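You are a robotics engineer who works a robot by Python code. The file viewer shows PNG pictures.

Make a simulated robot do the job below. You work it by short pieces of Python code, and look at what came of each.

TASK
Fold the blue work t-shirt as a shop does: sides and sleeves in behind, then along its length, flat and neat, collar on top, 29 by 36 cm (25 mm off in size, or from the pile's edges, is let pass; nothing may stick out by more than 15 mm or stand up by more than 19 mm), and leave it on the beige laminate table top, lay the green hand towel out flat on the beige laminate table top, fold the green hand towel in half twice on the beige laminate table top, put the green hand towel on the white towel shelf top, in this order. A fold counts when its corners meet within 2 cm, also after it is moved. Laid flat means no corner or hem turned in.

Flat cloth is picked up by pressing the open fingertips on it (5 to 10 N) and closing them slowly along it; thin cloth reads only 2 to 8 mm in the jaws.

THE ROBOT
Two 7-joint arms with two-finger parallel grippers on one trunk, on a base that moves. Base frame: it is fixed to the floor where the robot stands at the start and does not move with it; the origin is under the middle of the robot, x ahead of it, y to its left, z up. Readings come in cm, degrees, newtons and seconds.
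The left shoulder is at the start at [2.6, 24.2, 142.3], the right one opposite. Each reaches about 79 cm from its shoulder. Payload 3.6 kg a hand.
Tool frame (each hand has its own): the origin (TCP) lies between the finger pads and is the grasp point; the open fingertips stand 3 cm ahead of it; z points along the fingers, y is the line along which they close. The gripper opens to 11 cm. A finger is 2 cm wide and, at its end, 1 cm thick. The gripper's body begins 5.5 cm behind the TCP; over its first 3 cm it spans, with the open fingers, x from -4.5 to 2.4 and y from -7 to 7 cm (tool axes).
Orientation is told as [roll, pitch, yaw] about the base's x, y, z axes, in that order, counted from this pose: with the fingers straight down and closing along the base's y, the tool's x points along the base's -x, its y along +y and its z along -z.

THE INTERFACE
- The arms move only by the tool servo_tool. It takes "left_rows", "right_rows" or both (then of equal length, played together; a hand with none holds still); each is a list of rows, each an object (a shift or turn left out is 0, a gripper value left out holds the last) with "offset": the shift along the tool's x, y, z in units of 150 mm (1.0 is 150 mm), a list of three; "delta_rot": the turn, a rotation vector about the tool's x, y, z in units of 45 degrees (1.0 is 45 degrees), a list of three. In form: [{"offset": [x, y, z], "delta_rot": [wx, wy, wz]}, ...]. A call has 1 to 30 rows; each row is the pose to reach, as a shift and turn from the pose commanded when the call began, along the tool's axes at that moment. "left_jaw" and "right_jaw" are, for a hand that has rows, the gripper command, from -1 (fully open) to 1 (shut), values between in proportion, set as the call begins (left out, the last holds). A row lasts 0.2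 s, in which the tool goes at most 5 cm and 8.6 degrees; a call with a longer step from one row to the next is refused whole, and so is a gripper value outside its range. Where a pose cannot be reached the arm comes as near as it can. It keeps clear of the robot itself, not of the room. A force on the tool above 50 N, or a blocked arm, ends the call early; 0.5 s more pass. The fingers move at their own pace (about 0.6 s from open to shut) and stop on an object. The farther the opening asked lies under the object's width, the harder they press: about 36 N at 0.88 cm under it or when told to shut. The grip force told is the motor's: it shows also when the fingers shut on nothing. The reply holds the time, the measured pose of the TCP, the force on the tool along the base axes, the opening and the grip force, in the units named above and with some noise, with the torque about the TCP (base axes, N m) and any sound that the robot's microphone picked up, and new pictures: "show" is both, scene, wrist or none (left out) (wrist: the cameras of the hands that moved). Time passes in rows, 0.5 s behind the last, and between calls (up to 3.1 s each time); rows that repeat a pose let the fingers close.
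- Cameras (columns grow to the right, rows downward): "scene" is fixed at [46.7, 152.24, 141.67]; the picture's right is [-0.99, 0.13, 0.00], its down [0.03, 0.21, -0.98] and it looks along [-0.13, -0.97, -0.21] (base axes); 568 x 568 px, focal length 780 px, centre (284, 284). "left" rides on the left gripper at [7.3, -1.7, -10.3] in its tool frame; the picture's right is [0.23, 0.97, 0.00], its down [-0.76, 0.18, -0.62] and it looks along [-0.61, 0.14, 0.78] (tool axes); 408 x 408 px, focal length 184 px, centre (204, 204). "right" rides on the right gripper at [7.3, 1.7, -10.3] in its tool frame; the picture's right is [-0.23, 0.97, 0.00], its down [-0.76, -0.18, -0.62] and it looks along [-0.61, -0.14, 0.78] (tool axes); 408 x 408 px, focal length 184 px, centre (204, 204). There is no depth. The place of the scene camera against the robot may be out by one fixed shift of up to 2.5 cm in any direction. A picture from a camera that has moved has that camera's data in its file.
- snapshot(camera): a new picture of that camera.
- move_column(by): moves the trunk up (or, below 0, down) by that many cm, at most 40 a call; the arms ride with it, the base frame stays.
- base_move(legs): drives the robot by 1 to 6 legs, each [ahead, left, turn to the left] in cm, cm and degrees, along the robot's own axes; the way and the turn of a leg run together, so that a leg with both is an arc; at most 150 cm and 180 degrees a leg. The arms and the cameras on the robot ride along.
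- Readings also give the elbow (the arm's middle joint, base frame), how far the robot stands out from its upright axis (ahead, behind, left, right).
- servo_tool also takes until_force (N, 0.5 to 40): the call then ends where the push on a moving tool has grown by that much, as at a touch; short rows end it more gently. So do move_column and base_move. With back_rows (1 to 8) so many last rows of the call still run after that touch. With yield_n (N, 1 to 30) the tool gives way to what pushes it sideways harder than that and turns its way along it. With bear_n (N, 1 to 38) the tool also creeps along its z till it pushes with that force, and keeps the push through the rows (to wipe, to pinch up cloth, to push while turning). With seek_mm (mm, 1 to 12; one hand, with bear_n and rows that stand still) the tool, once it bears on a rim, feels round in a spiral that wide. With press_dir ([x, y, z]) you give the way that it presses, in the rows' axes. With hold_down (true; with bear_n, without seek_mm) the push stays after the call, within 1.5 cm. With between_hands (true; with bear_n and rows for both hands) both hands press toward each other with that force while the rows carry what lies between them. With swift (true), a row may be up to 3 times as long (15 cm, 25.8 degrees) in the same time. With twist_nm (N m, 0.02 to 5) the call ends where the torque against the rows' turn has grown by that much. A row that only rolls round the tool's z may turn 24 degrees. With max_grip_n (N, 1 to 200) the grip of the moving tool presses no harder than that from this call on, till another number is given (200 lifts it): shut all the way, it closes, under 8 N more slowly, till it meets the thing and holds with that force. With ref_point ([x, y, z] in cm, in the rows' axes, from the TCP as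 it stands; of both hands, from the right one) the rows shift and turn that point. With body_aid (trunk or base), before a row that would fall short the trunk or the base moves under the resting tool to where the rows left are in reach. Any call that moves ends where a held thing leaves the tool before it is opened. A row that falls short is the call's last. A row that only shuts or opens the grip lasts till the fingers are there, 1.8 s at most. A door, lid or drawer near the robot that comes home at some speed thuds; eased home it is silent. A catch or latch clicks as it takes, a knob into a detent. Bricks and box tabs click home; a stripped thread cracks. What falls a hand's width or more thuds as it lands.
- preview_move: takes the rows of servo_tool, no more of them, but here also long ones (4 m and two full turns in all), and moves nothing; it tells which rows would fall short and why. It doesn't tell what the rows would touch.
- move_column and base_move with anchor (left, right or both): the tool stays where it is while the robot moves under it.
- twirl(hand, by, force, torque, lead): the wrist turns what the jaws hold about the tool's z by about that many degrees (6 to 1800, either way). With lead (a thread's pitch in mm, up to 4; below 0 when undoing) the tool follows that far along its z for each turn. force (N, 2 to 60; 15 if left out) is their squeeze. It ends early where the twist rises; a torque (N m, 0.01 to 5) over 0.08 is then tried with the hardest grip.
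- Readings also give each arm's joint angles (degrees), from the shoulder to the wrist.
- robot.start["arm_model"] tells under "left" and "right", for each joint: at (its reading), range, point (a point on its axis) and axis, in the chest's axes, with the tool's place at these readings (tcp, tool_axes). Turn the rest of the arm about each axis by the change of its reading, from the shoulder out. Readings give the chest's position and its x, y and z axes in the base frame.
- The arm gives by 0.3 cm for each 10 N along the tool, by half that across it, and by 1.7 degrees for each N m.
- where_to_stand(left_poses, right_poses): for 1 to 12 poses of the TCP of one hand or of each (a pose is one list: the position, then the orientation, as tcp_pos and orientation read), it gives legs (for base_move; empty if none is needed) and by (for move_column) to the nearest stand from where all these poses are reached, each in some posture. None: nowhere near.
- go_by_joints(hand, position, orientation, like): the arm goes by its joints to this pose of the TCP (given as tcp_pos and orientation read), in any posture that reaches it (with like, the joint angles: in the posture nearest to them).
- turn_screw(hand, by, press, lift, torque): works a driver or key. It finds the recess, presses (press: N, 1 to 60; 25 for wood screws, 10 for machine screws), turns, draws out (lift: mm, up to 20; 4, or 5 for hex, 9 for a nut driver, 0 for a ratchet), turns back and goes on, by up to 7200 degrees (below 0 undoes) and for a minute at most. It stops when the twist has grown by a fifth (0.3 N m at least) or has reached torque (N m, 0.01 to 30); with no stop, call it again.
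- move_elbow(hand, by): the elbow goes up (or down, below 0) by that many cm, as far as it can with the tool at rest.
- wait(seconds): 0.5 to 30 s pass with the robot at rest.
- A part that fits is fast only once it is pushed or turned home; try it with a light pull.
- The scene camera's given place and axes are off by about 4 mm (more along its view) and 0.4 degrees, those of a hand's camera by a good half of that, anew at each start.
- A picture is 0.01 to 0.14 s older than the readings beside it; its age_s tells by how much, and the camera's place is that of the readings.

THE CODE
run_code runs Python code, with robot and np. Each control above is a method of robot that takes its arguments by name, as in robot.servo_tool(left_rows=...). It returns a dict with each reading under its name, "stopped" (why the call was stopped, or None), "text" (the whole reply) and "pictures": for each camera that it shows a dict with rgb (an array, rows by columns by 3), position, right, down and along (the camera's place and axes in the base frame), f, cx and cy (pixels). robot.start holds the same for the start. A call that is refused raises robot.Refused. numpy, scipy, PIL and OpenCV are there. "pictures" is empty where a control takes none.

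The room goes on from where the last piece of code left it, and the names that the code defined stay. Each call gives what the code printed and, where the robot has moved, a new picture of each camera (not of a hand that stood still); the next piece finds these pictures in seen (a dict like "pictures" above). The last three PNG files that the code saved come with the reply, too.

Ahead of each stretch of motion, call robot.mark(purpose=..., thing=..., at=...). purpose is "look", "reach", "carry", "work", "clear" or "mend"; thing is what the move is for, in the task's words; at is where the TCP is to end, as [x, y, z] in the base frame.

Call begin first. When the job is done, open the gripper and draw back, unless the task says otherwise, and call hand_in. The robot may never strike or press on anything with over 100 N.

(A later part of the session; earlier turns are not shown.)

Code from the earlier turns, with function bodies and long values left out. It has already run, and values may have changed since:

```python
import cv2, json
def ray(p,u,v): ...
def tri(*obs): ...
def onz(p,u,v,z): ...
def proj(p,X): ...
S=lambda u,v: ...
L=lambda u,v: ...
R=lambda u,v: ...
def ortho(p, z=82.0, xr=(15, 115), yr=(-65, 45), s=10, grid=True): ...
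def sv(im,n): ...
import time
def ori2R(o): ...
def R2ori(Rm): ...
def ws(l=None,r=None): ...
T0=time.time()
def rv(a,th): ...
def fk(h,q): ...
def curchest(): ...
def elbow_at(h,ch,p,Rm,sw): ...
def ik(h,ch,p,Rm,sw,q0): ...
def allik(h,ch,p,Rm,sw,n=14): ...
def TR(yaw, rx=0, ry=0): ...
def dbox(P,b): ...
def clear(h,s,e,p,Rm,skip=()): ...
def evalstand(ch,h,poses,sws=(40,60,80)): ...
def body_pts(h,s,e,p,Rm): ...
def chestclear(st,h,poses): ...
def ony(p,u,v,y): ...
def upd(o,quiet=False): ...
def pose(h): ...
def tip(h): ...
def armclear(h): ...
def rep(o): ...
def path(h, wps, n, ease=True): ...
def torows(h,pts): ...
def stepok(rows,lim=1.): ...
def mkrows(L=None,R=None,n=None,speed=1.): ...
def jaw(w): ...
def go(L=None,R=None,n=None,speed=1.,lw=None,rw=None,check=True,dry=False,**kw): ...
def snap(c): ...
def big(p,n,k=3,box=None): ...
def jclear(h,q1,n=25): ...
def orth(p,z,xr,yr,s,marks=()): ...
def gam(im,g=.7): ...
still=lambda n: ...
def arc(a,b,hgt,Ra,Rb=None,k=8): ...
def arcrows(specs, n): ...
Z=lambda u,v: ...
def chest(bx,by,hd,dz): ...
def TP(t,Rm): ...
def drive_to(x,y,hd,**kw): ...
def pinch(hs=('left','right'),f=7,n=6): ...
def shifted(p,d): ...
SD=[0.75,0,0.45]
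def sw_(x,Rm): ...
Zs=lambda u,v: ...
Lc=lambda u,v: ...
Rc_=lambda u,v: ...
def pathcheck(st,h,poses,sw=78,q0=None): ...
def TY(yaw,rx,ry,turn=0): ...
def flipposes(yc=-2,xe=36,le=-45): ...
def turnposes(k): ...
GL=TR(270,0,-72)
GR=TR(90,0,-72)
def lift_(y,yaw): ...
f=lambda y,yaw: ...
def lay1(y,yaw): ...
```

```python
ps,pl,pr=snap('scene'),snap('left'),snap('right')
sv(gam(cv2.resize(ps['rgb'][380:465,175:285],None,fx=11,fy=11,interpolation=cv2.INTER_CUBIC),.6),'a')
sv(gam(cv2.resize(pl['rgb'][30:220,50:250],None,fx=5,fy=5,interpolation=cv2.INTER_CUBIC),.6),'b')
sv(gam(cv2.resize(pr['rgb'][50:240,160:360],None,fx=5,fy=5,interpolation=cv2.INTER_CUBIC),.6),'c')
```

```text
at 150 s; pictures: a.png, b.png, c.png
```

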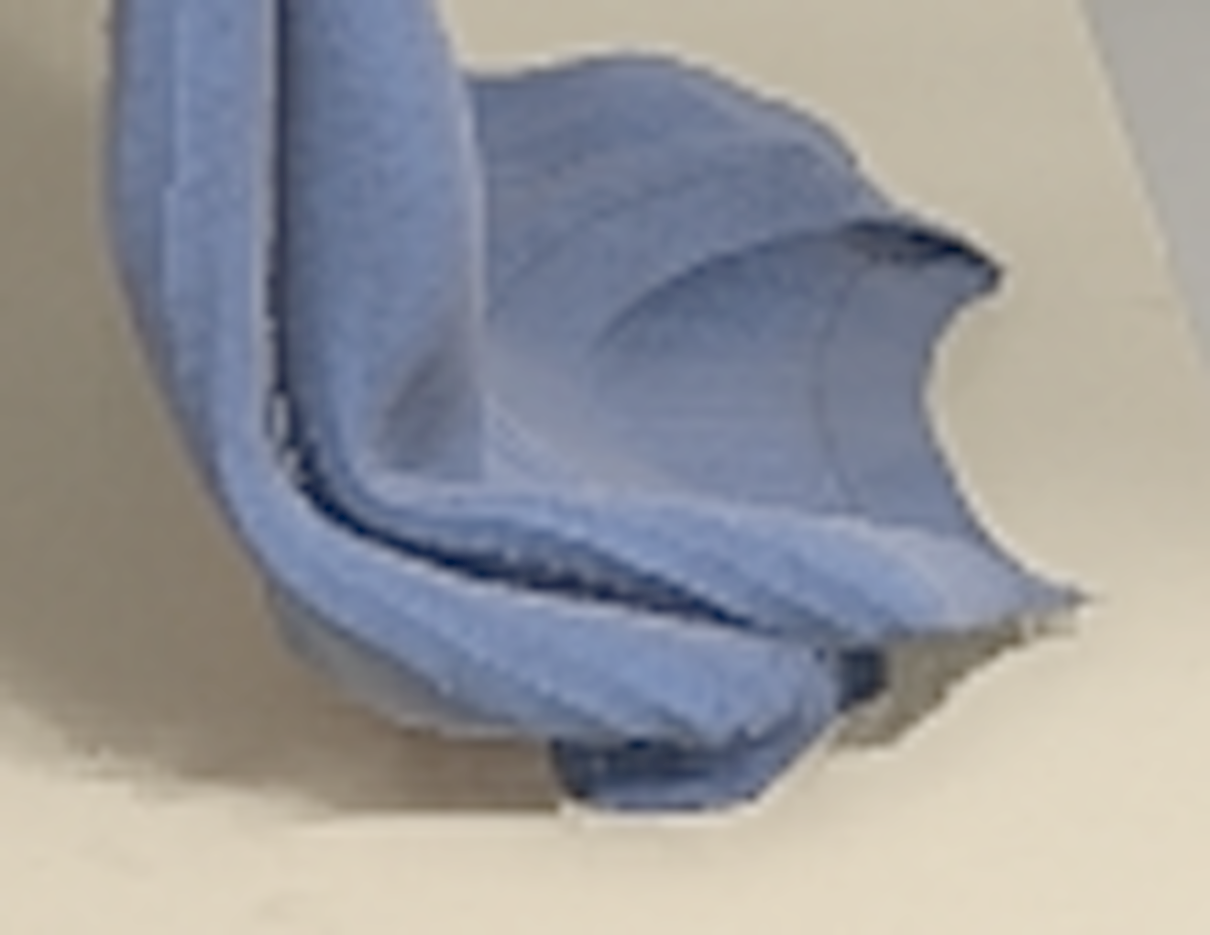

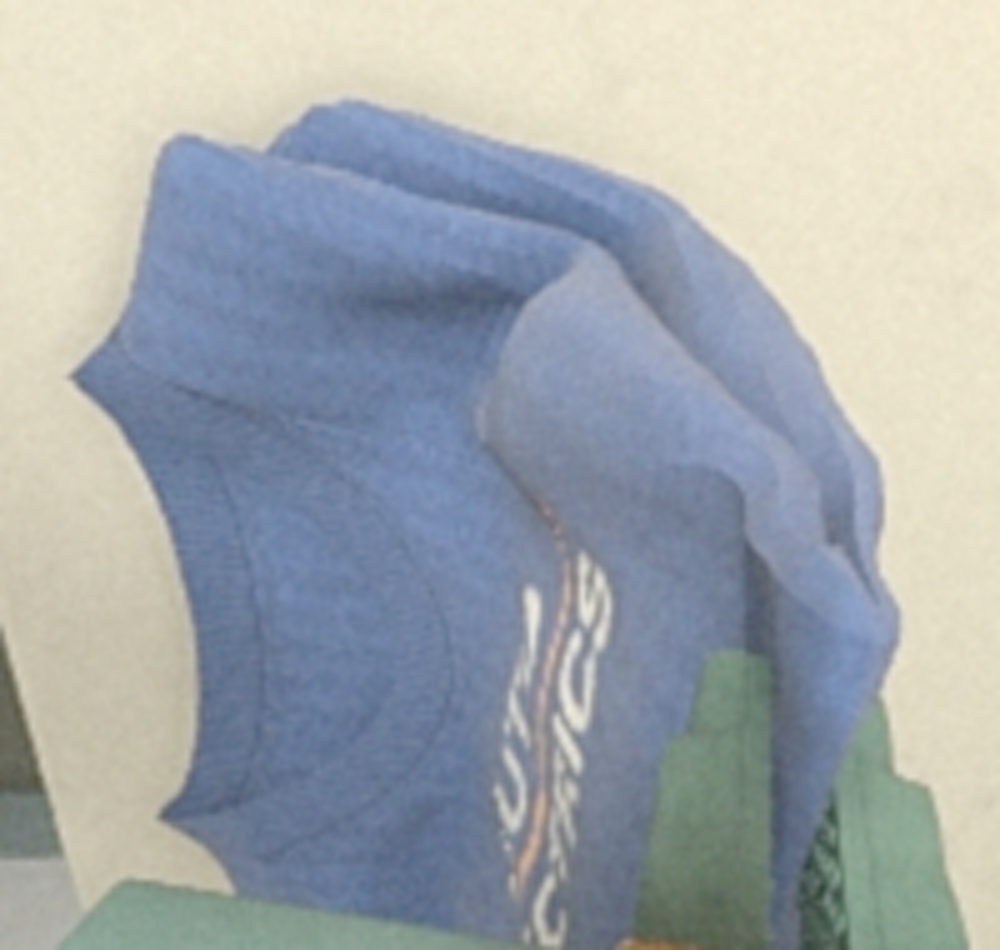

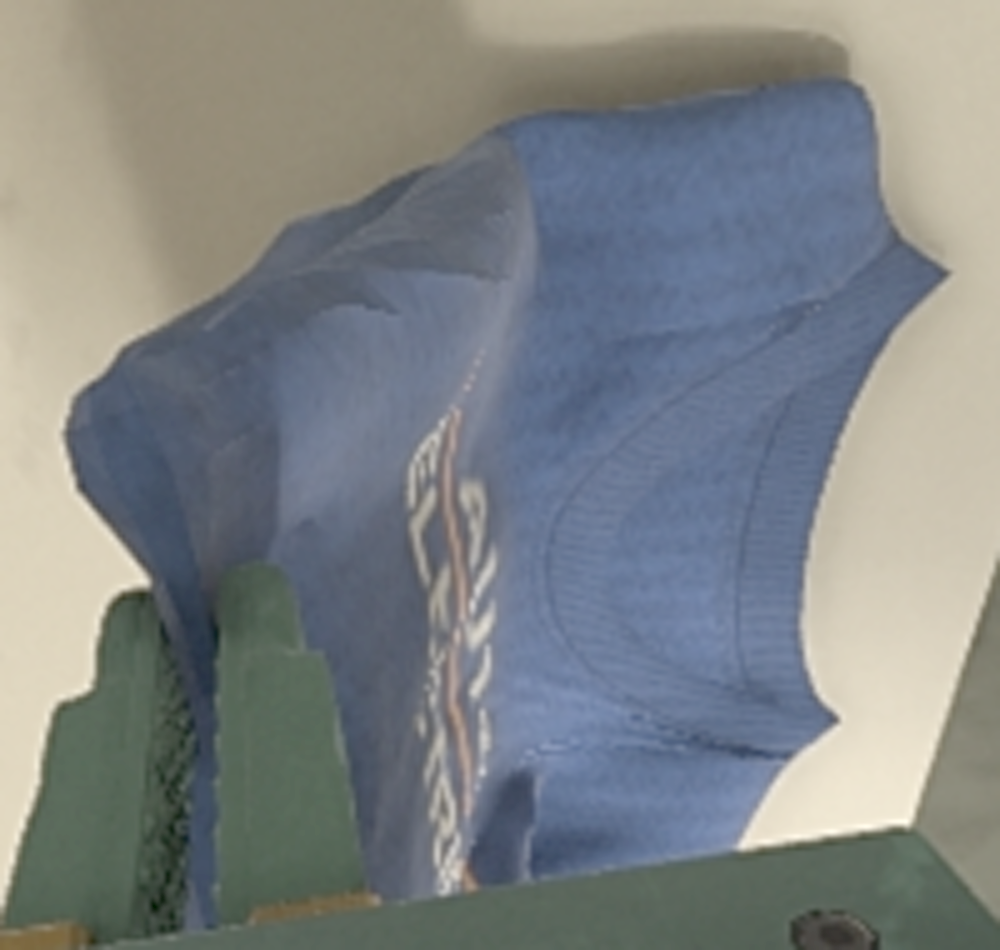

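```python
robot.mark(purpose='mend',thing='blue work t-shirt',at=[20,13.8,114])
def up_(y,yaw): return [([41,y,112],TR(yaw,0,-18)),([33,y,120.5],TR(yaw,0,-15)),([24,y,120],TR(yaw,0,-12)),([21,y,112],TR(yaw,0,-10))]
o=go(L=up_(13.8,270),R=up_(-5.8,90),speed=.6)
ps=snap('scene');big(ps,'c',4,(200,220,400,500))
```

```text
t 154.1 stopped: None base [-26.86, 4.76, 0.0] chest [-20.37, 4.94, 115.77]
  left tip [ 21.   13.8 111.9] ori [10.2, -0.3, -89.8] F [0.5, 0.2, -0.8] w 0.73 22.9 q [129, 27, -93, 101, 145, -113, 21] el [  7.  41. 130.] (44.5, 'box')
  right tip [ 21.1  -5.8 111.9] ori [-10.4, -0.1, 89.8] F [-0.2, 0.5, -0.3] w 0.7 24.9 q [135, 29, -100, 103, 145, -106, 14] el [  5. -32. 131.] (16.4, 'rail')
   ["left joints allow a turn about the tool's z of: [230.0, -190.0]", "right joints allow a turn about the tool's z of: [190.0, -230.0]"]
at 155 s; pictures: scene, right, left, c.png
```

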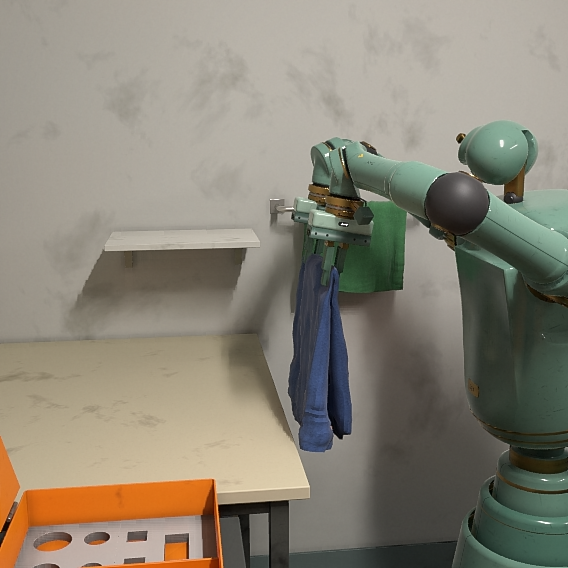

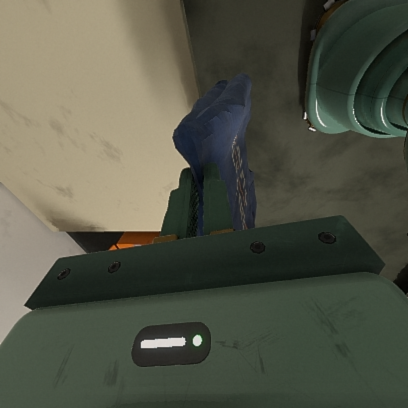

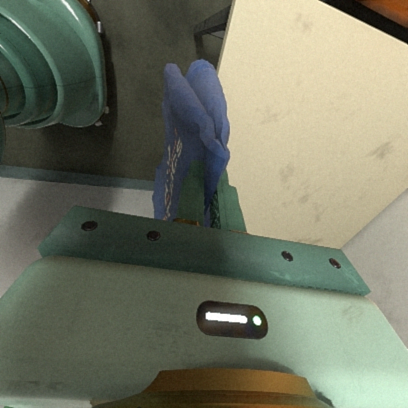

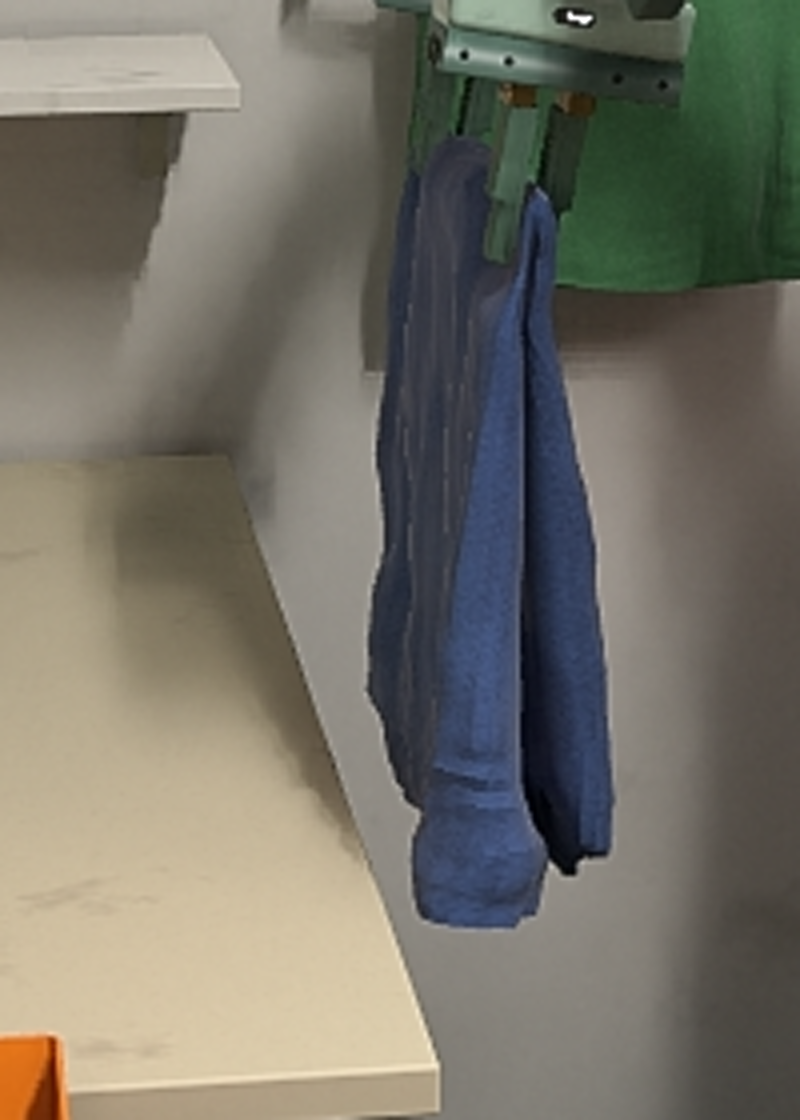

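```python
robot.mark(purpose='carry',thing='blue work t-shirt',at=[62,13.8,87.5])
def lay1(y,yaw): return [([22,y,106],TR(yaw,0,-10)),([30,y,103.5],TR(yaw,0,-10)),([38,y,102],TR(yaw,0,-12)),([45,y,100.5],TR(yaw,0,-14))]
o=go(L=lay1(13.8,270),R=lay1(-5.8,90),n=14)
ps=snap('scene');sv(gam(cv2.resize(ps['rgb'][320:480,170:330],None,fx=7,fy=7,interpolation=cv2.INTER_CUBIC),.7),'a')
```

```text
t 159.0 stopped: None base [-26.86, 4.76, 0.0] chest [-20.4, 4.91, 115.78]
  left tip [ 44.9  13.8 100.6] ori [14.1, 0.0, -89.9] F [-0.4, -0.4, -0.4] w 0.73 23.1 q [106, -11, -83, 8, 112, -100, -40] el [ 11.  20. 119.] (29.1, 'box')
  right tip [ 44.9  -5.7 100.4] ori [-13.8, -0.1, 90.3] F [-0.1, 0.3, -0.1] w 0.7 24.5 q [107, -2, -93, 23, 121, -99, -35] el [ 12. -15. 119.] (22.3, 'shelf')
   ["left joints allow a turn about the tool's z of: [0.0, 0.0]", "right joints allow a turn about the tool's z of: [210.0, -130.0]"]
at 159 s; pictures: scene, right, left, a.png
```

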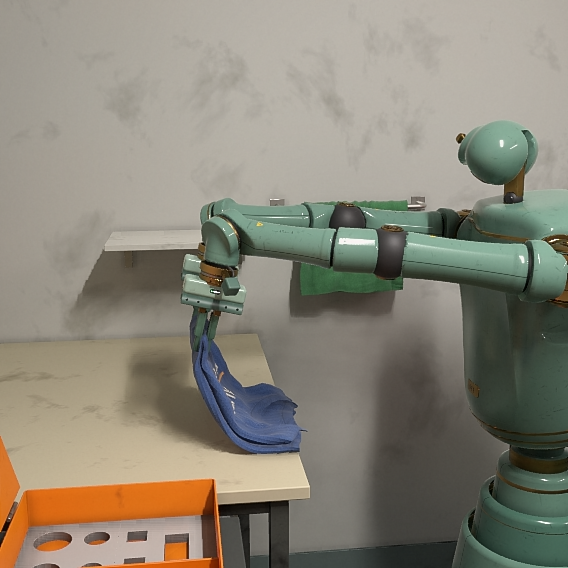

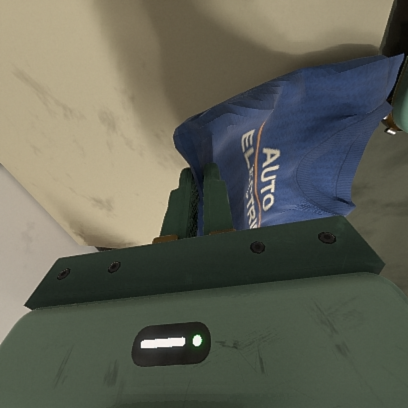

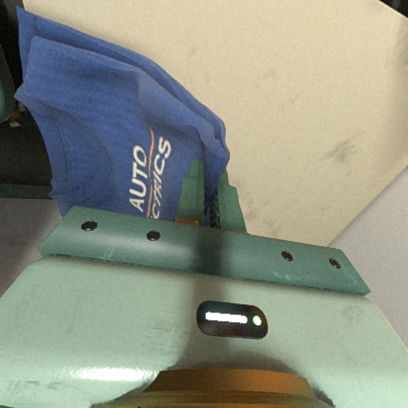

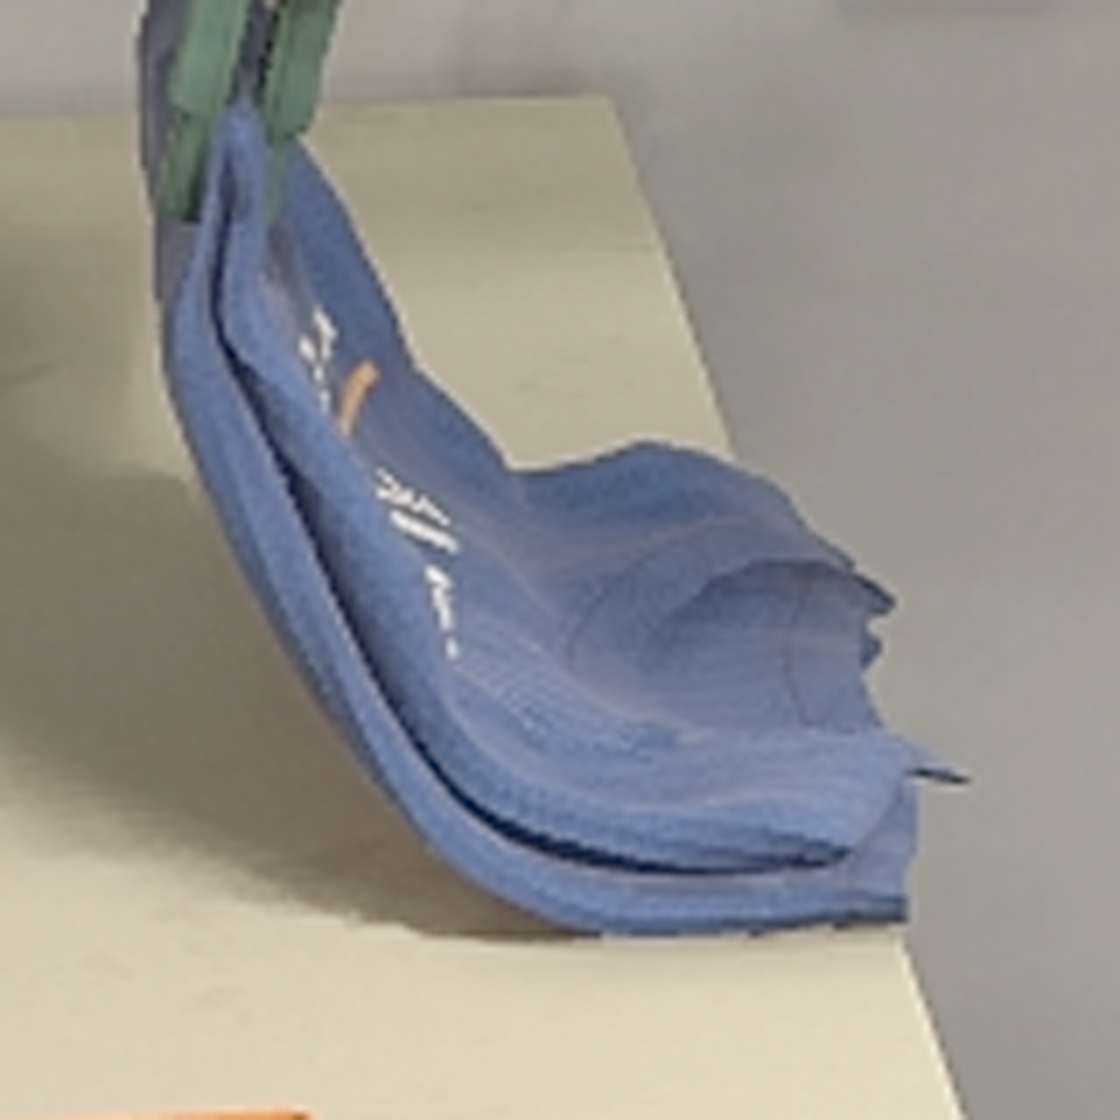

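```python
o=drive_to(4,6,0,anchor='both')
def lay2(y,yaw): return [([52,y,94.5],TR(yaw,0,-2)),([58,y,88.5],TR(yaw,0,10)),([61.5,y,85.2],TR(yaw,0,18)),([62.5,y,84.3],TR(yaw,0,20))]
try:
    o=go(L=lay2(13.8,270),R=lay2(-5.8,90),speed=.6)
except RuntimeError: pass
ps=snap('scene');sv(gam(cv2.resize(ps['rgb'][340:490,90:320],None,fx=5,fy=5,interpolation=cv2.INTER_CUBIC),.7),'a')
```

```text
t 159.9 stopped: None base [-26.86, 4.76, 0.0] chest [-20.37, 4.93, 115.77]
  left tip [ 44.9  13.8 100.6] ori [14.0, 0.1, -89.9] F [-0.2, -0.3, -0.3] w 0.73 22.5 q [106, -11, -83, 8, 112, -100, -40] el [ 12.  20. 119.] (29.1, 'box')
  right tip [ 44.9  -5.7 100.4] ori [-13.8, -0.1, 90.3] F [-0.1, 0.2, 0.0] w 0.7 24.9 q [107, -2, -93, 23, 121, -99, -35] el [ 12. -15. 119.] (22.3, 'shelf')
   ['cut short: leg 1']
PREVIEW: 11 left hand would fall short: row 1, 2, 3, 4, 5, 6, 7, 8, 9, 10, 11 (row 1: the arm is stretched; short by 1.4 cm and 2.0 degrees; no clear posture reaches the last pose from here; it does with the base 30.0 cm ahead and 0.0 to the left and the trunk moved by -15.0; with body_aid the robot looks for a place from which the rows are in reach)
right hand would fall short: row 1, 2, 3, 4, 5, 6, 7, 8, 9, 10, 11 (row 1: the arm is stretched; short by 1.1 cm and 1.0 degrees; no clear posture reaches the last pose from here; it does with the base 30.0 cm ahead and 0.0 to the left and the trunk moved by -15.0; with body_aid the robot looks for a place from which the rows are in reach)
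at 160 s; pictures: scene, a.png
```

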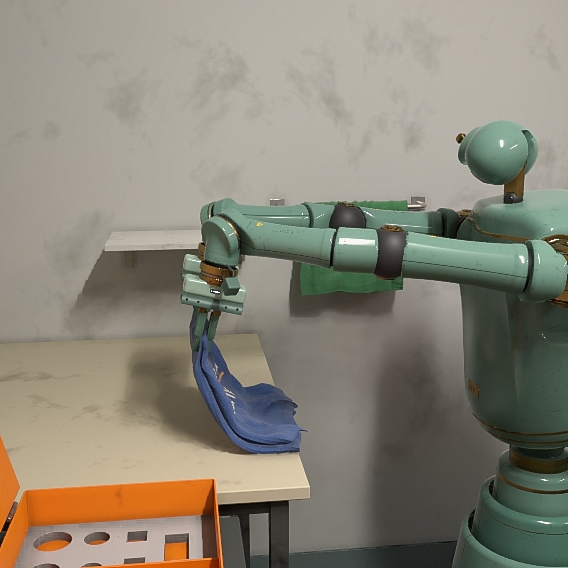

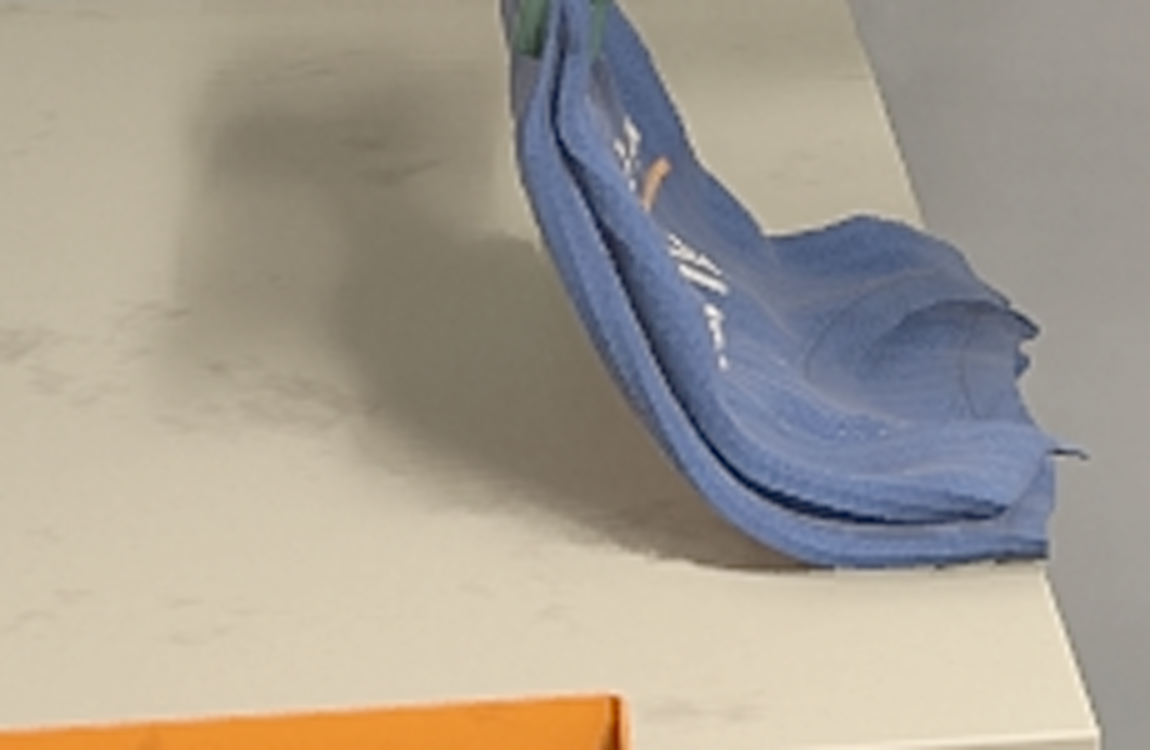

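```python
o=go(L=[([45.5,13.8,98.5],TR(270,0,-26))],R=[([45.5,-5.8,98.5],TR(90,0,-26))],n=4)
o=drive_to(4,5,0,anchor='both')
go(L=lay2(13.8,270),R=lay2(-5.8,90),speed=.6,dry=True)
```

```text
t 161.9 stopped: None base [-26.86, 4.76, 0.0] chest [-20.38, 4.94, 115.78]
  left tip [45.4 13.8 98.5] ori [25.8, 0.0, -90.1] F [-0.1, -0.4, -0.2] w 0.73 22.8 q [101, 10, -85, 53, 96, -90, -19] el [ 13.  31. 116.] (26.2, 'box')
  right tip [45.4 -5.8 98.5] ori [-25.9, -0.1, 90.0] F [0.1, 0.7, 0.0] w 0.7 24.8 q [107, 12, -99, 54, 105, -82, -21] el [ 12. -23. 119.] (17.6, 'shelf')
   ["left joints allow a turn about the tool's z of: [150.0, -190.0]", "right joints allow a turn about the tool's z of: [210.0, -150.0]"]
t 169.1 stopped: None base [3.97, 5.07, -0.0] chest [10.6, 5.11, 115.83]
  left tip [45.6 13.8 98.5] ori [25.9, 0.3, -90.0] F [0.1, 0.0, -0.4] w 0.73 22.7 q [116, 29, -98, 136, 108, -106, 51] el [ 40.  42. 123.] (26.2, 'box')
  right tip [45.6 -5.8 98.5] ori [-26.1, -0.1, 90.0] F [-0.1, 0.3, -0.1] w 0.7 25.0 q [127, 32, -110, 138, 103, -91, 45] el [ 38. -33. 128.] (10.0, 'shelf')
PREVIEW: 14 every row is in reach
at 170 s; pictures: scene, right, left
```

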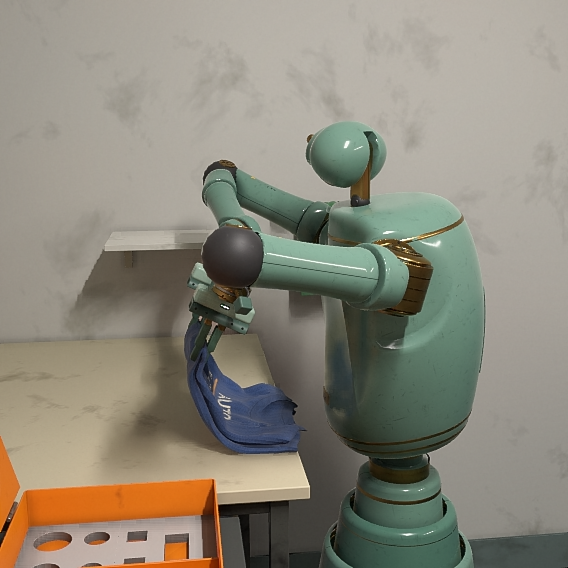

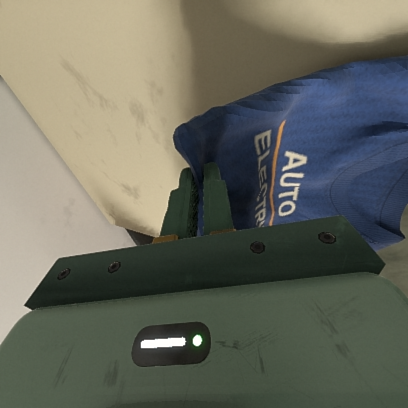

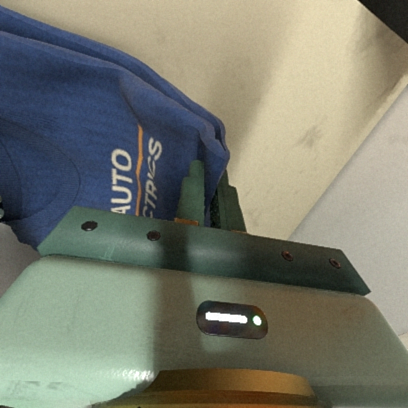

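```python
robot.mark(purpose='carry',thing='blue work t-shirt',at=[63.5,13.8,87.2])
def lay2(y,yaw): return [([52,y,94.5],TR(yaw,0,-8)),([58,y,89],TR(yaw,0,8)),([61,y,85.6],TR(yaw,0,17)),([62.6,y,84.4],TR(yaw,0,20))]
o=go(L=lay2(13.8,270),R=lay2(-5.8,90),speed=.7)
ps=snap('scene');sv(gam(cv2.resize(ps['rgb'][340:490,90:320],None,fx=5,fy=5,interpolation=cv2.INTER_CUBIC),.7),'a')
```

```text
t 172.9 stopped: None base [3.97, 5.07, -0.0] chest [10.58, 5.09, 115.83]
  left tip [62.5 13.8 84.5] ori [-19.8, -0.1, -90.0] F [-0.2, -0.5, 0.6] w 0.73 22.9 q [90, -8, -92, 14, 138, -122, -25] el [ 43.  22. 110.] (11.8, 'lid')
  right tip [62.6 -5.8 84.4] ori [19.7, -0.1, 90.0] F [-0.6, 0.5, 0.7] w 0.7 24.4 q [93, -2, -105, 23, 148, -118, -26] el [ 43. -15. 111.] (16.0, 'shelf')
   ["left joints allow a turn about the tool's z of: [0.0, 0.0]", "right joints allow a turn about the tool's z of: [200.0, -150.0]"]
at 173 s; pictures: scene, right, left, a.png
```

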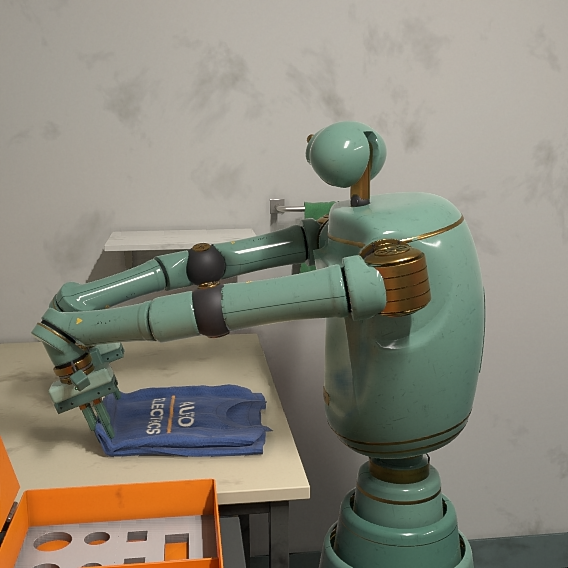

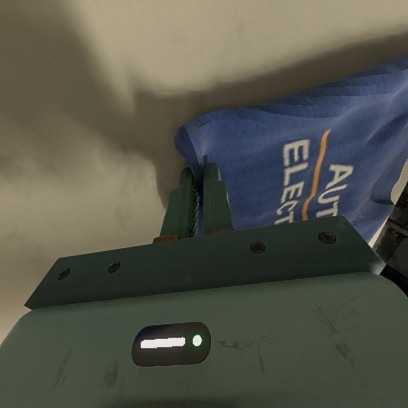

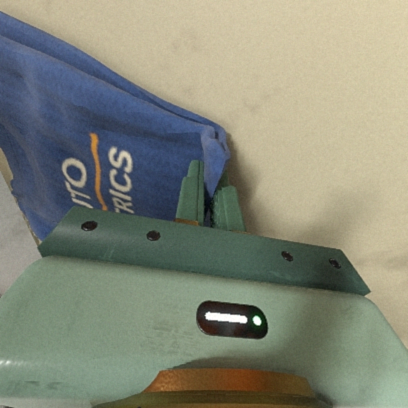

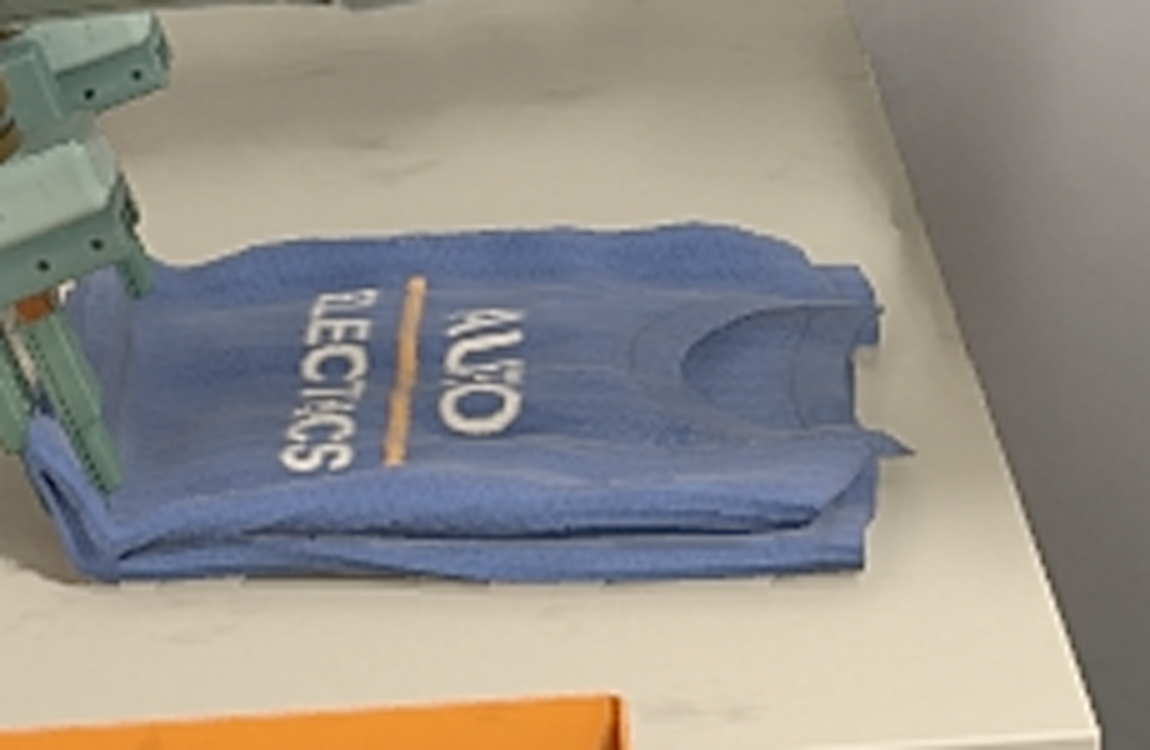

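```python
robot.mark(purpose='clear',thing='blue work t-shirt',at=[60,13.8,99])
rows=mkrows(L=[([63.3,13.8,87],TR(270,0,17)),([63,13.8,91],TR(270,0,8)),([59,13.8,96],TR(270,0,0))],R=[([63.3,-5.8,87],TR(90,0,17)),([63,-5.8,91],TR(90,0,8)),([59,-5.8,96],TR(90,0,0))],n=7)
rows={k:still(1)+v for k,v in rows.items()};print(robot.preview_move(**rows)['text'])
o=upd(robot.servo_tool(**rows,left_jaw=jaw(5.5),right_jaw=jaw(5.5)))
ps,pl,pr=snap('scene'),snap('left'),snap('right')
sv(gam(cv2.resize(ps['rgb'][360:480,70:300],None,fx=5.5,fy=5.5,interpolation=cv2.INTER_CUBIC),.7),'c')
sv(gam(orth(pl,83.5,(26,74),(-16,24),20)),'a');sv(gam(orth(pr,83.5,(26,74),(-16,24),20)),'b')
```

```text
every row is in reach
t 177.2 stopped: None base [3.97, 5.07, -0.0] chest [10.54, 5.11, 115.89]
  left tip [59.1 13.9 96. ] ori [-0.1, 0.1, -89.8] F [-0.3, -0.1, 0.2] w 5.48 0.0 q [106, 21, -95, 82, 130, -107, 5] el [ 43.  38. 119.] (17.3, 'lid')
  right tip [59.  -5.8 96.1] ori [0.4, 0.1, 90.0] F [0.1, 0.1, 0.2] w 5.48 0.1 q [108, 24, -98, 84, 131, -105, 2] el [ 42. -29. 120.] (6.8, 'shelf')
   ["left joints allow a turn about the tool's z of: [210.0, -200.0]", "right joints allow a turn about the tool's z of: [200.0, -210.0]"]
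at 177 s; pictures: scene, right, left, c.png, a.png, b.png
```

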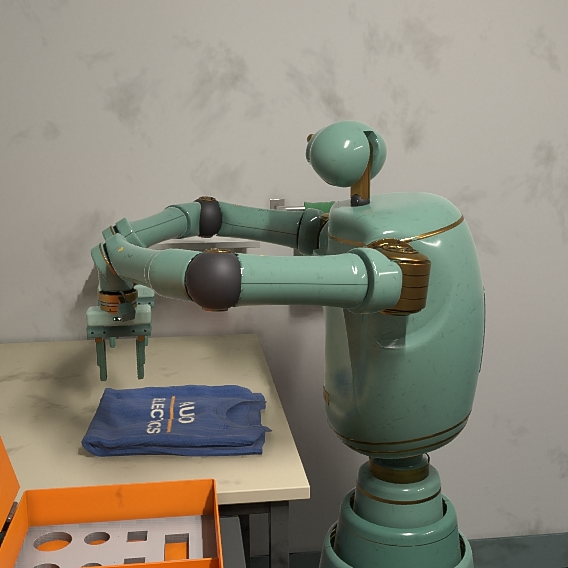

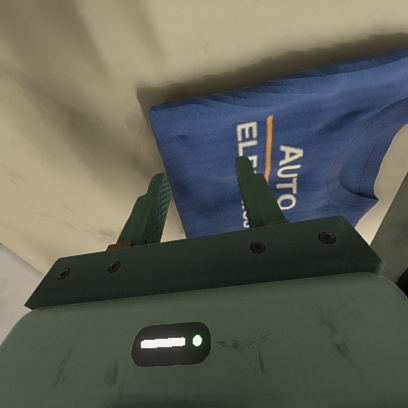

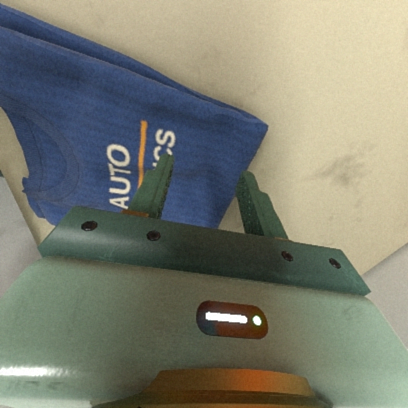

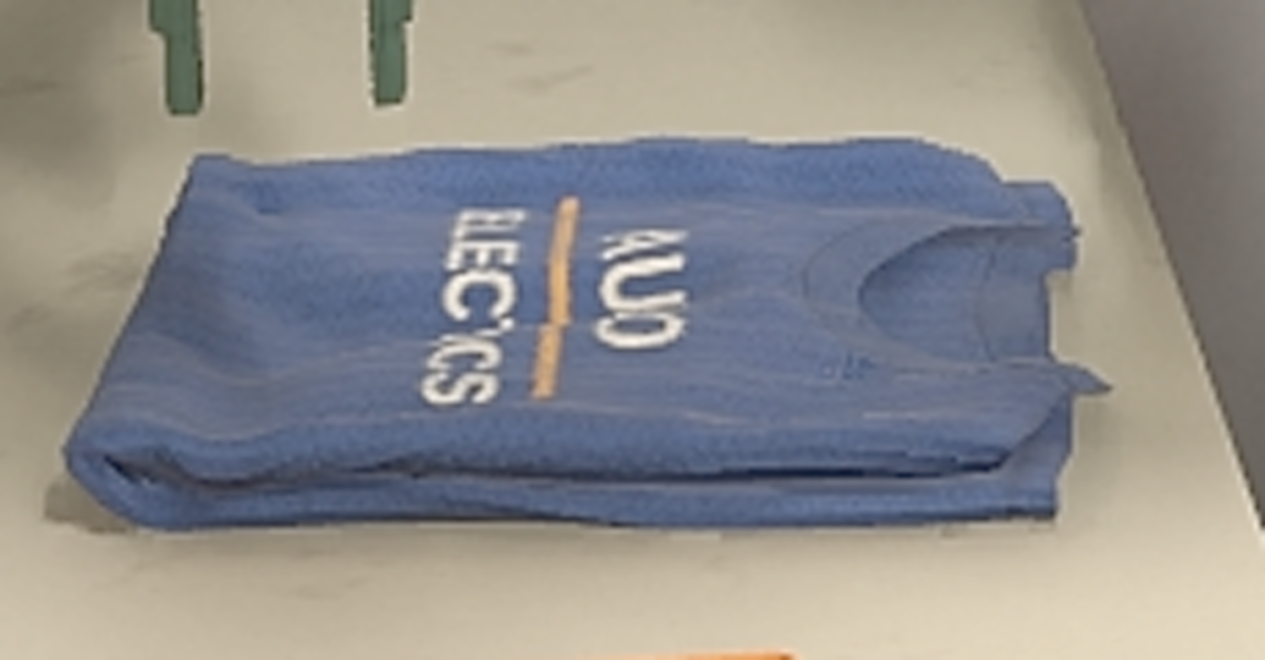

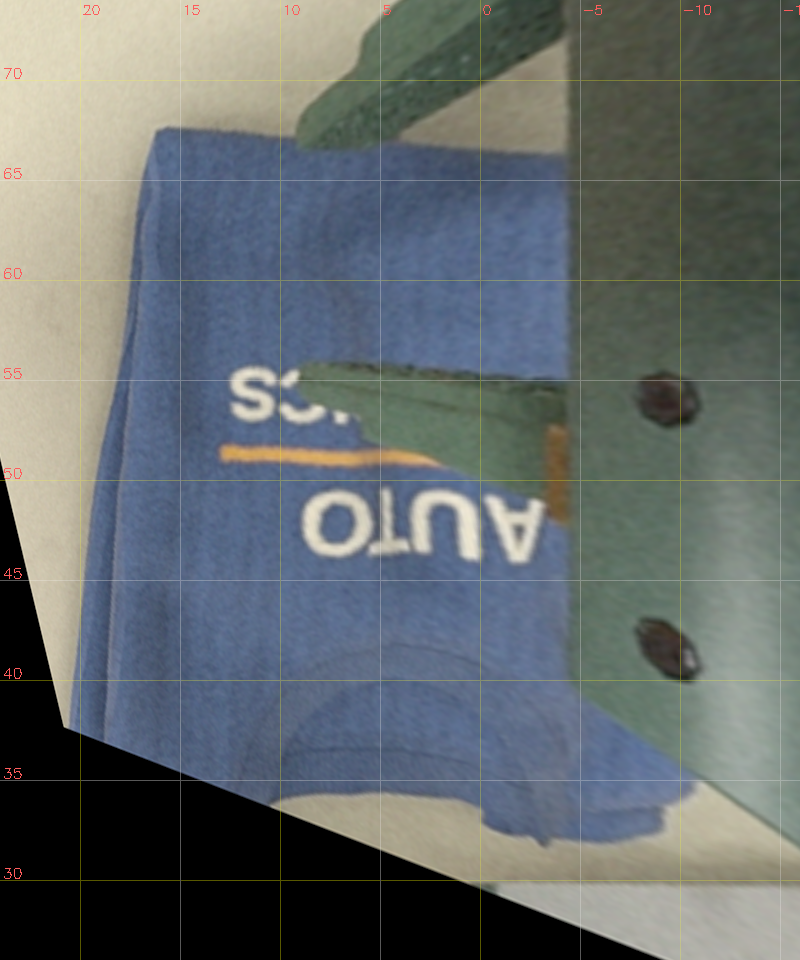

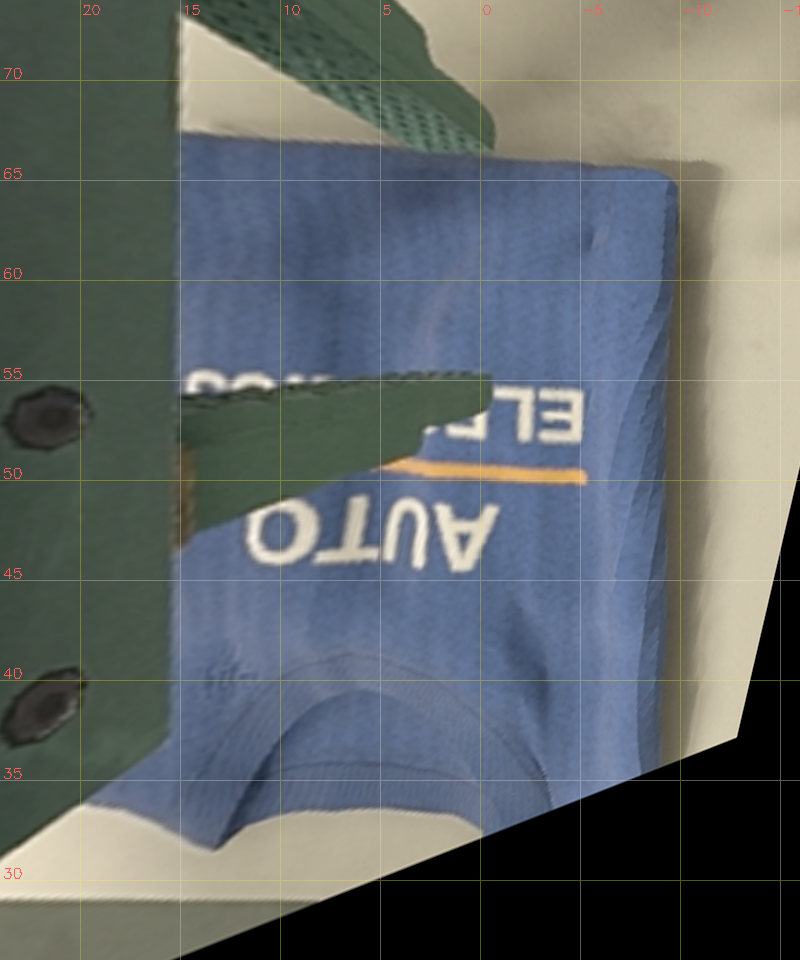

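```python
ps,pl,pr=snap('scene'),snap('left'),snap('right');pS=shifted(ps,SD)
Zs=lambda u,v:(pS,70+u/5.5,360+v/5.5)
print('fold L',tri(Zs(66,455),(pl,267,126)),'fold R',tri(Zs(197,158),(pr,152,108)))
print('neck L',tri(Zs(1112,388),(pr,378,199)),'neck R',tri(Zs(1080,232),(pl,23,191)))
print('hem L',onz(*Zs(1056,518),82.1),'side L bottom',onz(*Zs(160,528),82.1),onz(*Zs(450,520),82.1),onz(*Zs(800,530),82.1),'hem R',onz(*Zs(1052,185),83.2))
print('bar ends',tri(Zs(572,200),(pr,270,117)),tri(Zs(545,395),(pl,144,121)))
print('side L top',ony(*Zs(450,425),17),ony(*Zs(800,425),17.5),'side R top',ony(*Zs(660,138),-7),ony(*Zs(900,140),-6.5),ony(*Zs(300,163),-7.5))
big(pl,'a',3,(0,0,330,260));big(pr,'b',3,(100,0,408,260))
print(time.time()-T0)
```

```text
fold L (array([66.7, 16.3, 84.7]), [0.15, 0.15]) fold R (array([ 64.4, -10. ,  85.4]), [0.28, 0.28])
neck L (array([31.6, 12.9, 83.6]), [0.12, 0.12]) neck R (array([30.9, -3.9, 82.9]), [0.22, 0.22])
hem L [34.2 19.9 82.1] side L bottom [63.6 16.8 82.1] [54.1 17.4 82.1] [42.7 19.7 82.1] hem R [31.4 -9.  83.2]
bar ends (array([50.3, -5.6, 84.7]), [0.12, 0.12]) (array([51.3, 13.2, 84.5]), [0.29, 0.29])
side L top [54.  17.  85.3] [42.5 17.5 84.8] side R top [46.8 -7.  86.6] [37.5 -6.5 86.2] [60.5 -7.5 86. ]
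6344.5027623176575
at 177 s; pictures: a.png, b.png
```

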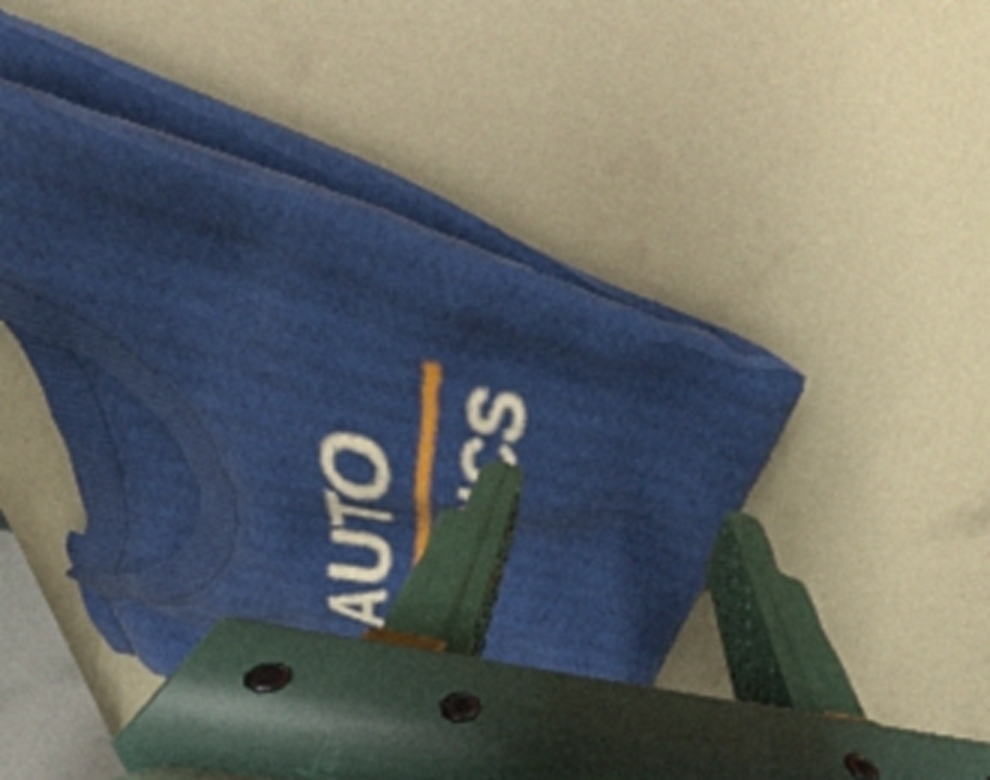

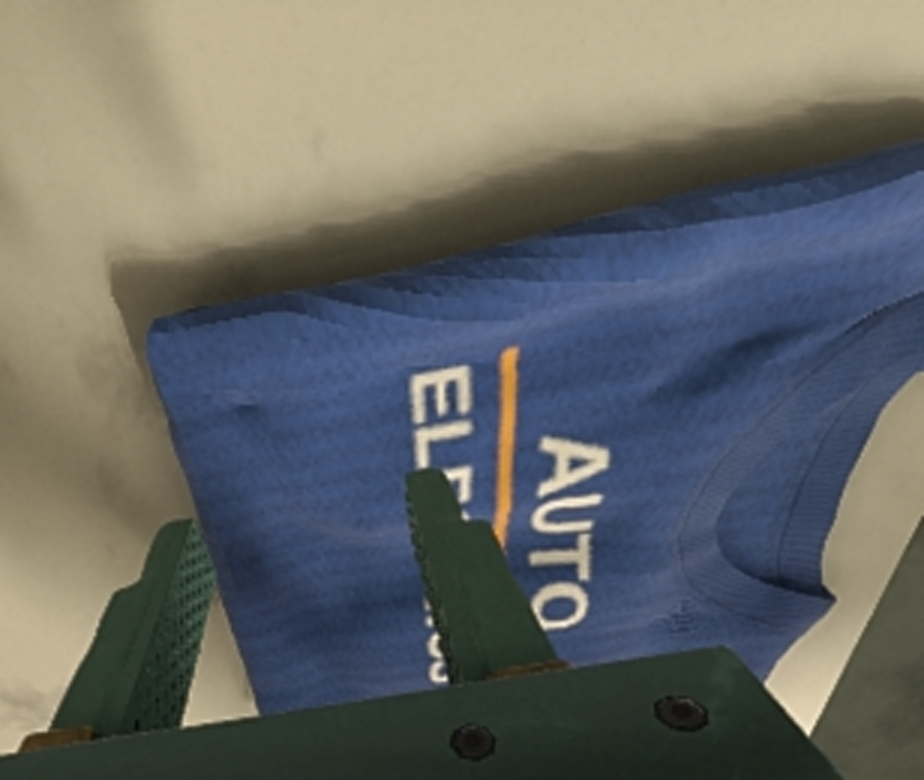

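```python
st=(4,5,0,-26.5);VL=TR(270);VR=TR(90)
for sw in(65,80,95): print(sw,pathcheck(st,'right',[TP([59,-7.8,83.3],VR),TP([50,-7.5,88],VR),TP([42,-7,83.3],VR)],sw))
robot.mark(purpose='work',thing='blue work t-shirt',at=[60,14.8,86.3])
o=go(L=[([60.2,14.6,88],VL),([60.2,14.6,83.6],VL)],R=[([58.2,-8,88],VR),([58.2,-8,83.6],VR)],n=6,lw=9,rw=9)
o=upd(robot.servo_tool(left_rows=still(5),right_rows=still(5),bear_n=9))
o=go(L=[([60,14.6,88.5],VL),([52,15.5,89],VL)],R=[([58,-8,88.5],VR),([51,-7.5,89],VR)],n=6)
ps=snap('scene');sv(gam(cv2.resize(ps['rgb'][360:480,70:300],None,fx=5.5,fy=5.5,interpolation=cv2.INTER_CUBIC),.7),'c')
```

```text
65 [(49, 'j3:28', 's6', 'c32'), (40, 'j3:27', 's7', 'c24'), (34, 'j4:21', 's5', 'c16')]
80 [(49, 'j3:43', 's4', 'c32'), (40, 'j4:36', 's1', 'c24'), (34, 'j4:21', 's-1', 'c16')]
95 [(49, 'j2:49', 's3', 'c32'), (40, 'j4:36', 's-1', 'c24'), (34, 'j4:21', 's-2', 'c16')]
t 179.4 stopped: None base [3.97, 5.07, -0.0] chest [10.63, 5.1, 115.77]
  left tip [60.2 14.5 83.5] ori [-0.2, 0.1, -90.2] F [-0.3, 0.6, 2.6] w 8.99 0.1 q [92, 19, -95, 76, 113, -96, -4] el [ 43.  37. 111.] (14.8, 'box')
  right tip [58.2 -7.9 83.6] ori [-0.1, 0.3, 89.8] F [0.4, 0.0, 1.5] w 8.99 0.3 q [95, 26, -100, 85, 114, -92, -3] el [ 41. -31. 112.] (2.7, 'shelf')
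   ["left joints allow a turn about the tool's z of: [170.0, -200.0]", "right joints allow a turn about the tool's z of: [200.0, -180.0]"]
t 180.8 stopped: None base [3.97, 5.07, -0.0] chest [10.5, 5.11, 115.78]
  left tip [60.2 14.5 83.3] ori [-0.1, 0.0, -90.3] F [0.7, 0.8, 7.2] w 8.99 0.5 q [91, 19, -95, 76, 113, -96, -4] el [ 43.  37. 111.] (14.6, 'box')
  right tip [58.2 -7.9 83.1] ori [-0.2, 0.2, 89.8] F [0.4, -1.0, 6.0] w 8.99 0.2 q [94, 26, -100, 85, 113, -92, -3] el [ 41. -30. 112.] (2.8, 'shelf')
   ["left joints allow a turn about the tool's z of: [170.0, -200.0]", "right joints allow a turn about the tool's z of: [200.0, -170.0]"]
t 182.8 stopped: None base [3.97, 5.07, -0.0] chest [10.62, 5.1, 115.77]
  left tip [52.  15.5 88.7] ori [0.0, 0.1, -89.7] F [0.2, -0.2, 0.1] w 8.99 0.0 q [99, 30, -97, 103, 118, -100, 15] el [ 41.  42. 115.] (18.3, 'box')
  right tip [51.1 -7.6 88.7] ori [-0.2, -0.2, 90.3] F [0.1, 0.1, 0.3] w 8.99 0.0 q [102, 34, -102, 107, 117, -95, 12] el [ 40. -34. 116.] (0.7, 'shelf')
   ["left joints allow a turn about the tool's z of: [210.0, -190.0]", "right joints allow a turn about the tool's z of: [190.0, -210.0]"]
at 183 s; pictures: scene, right, left, c.png
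```

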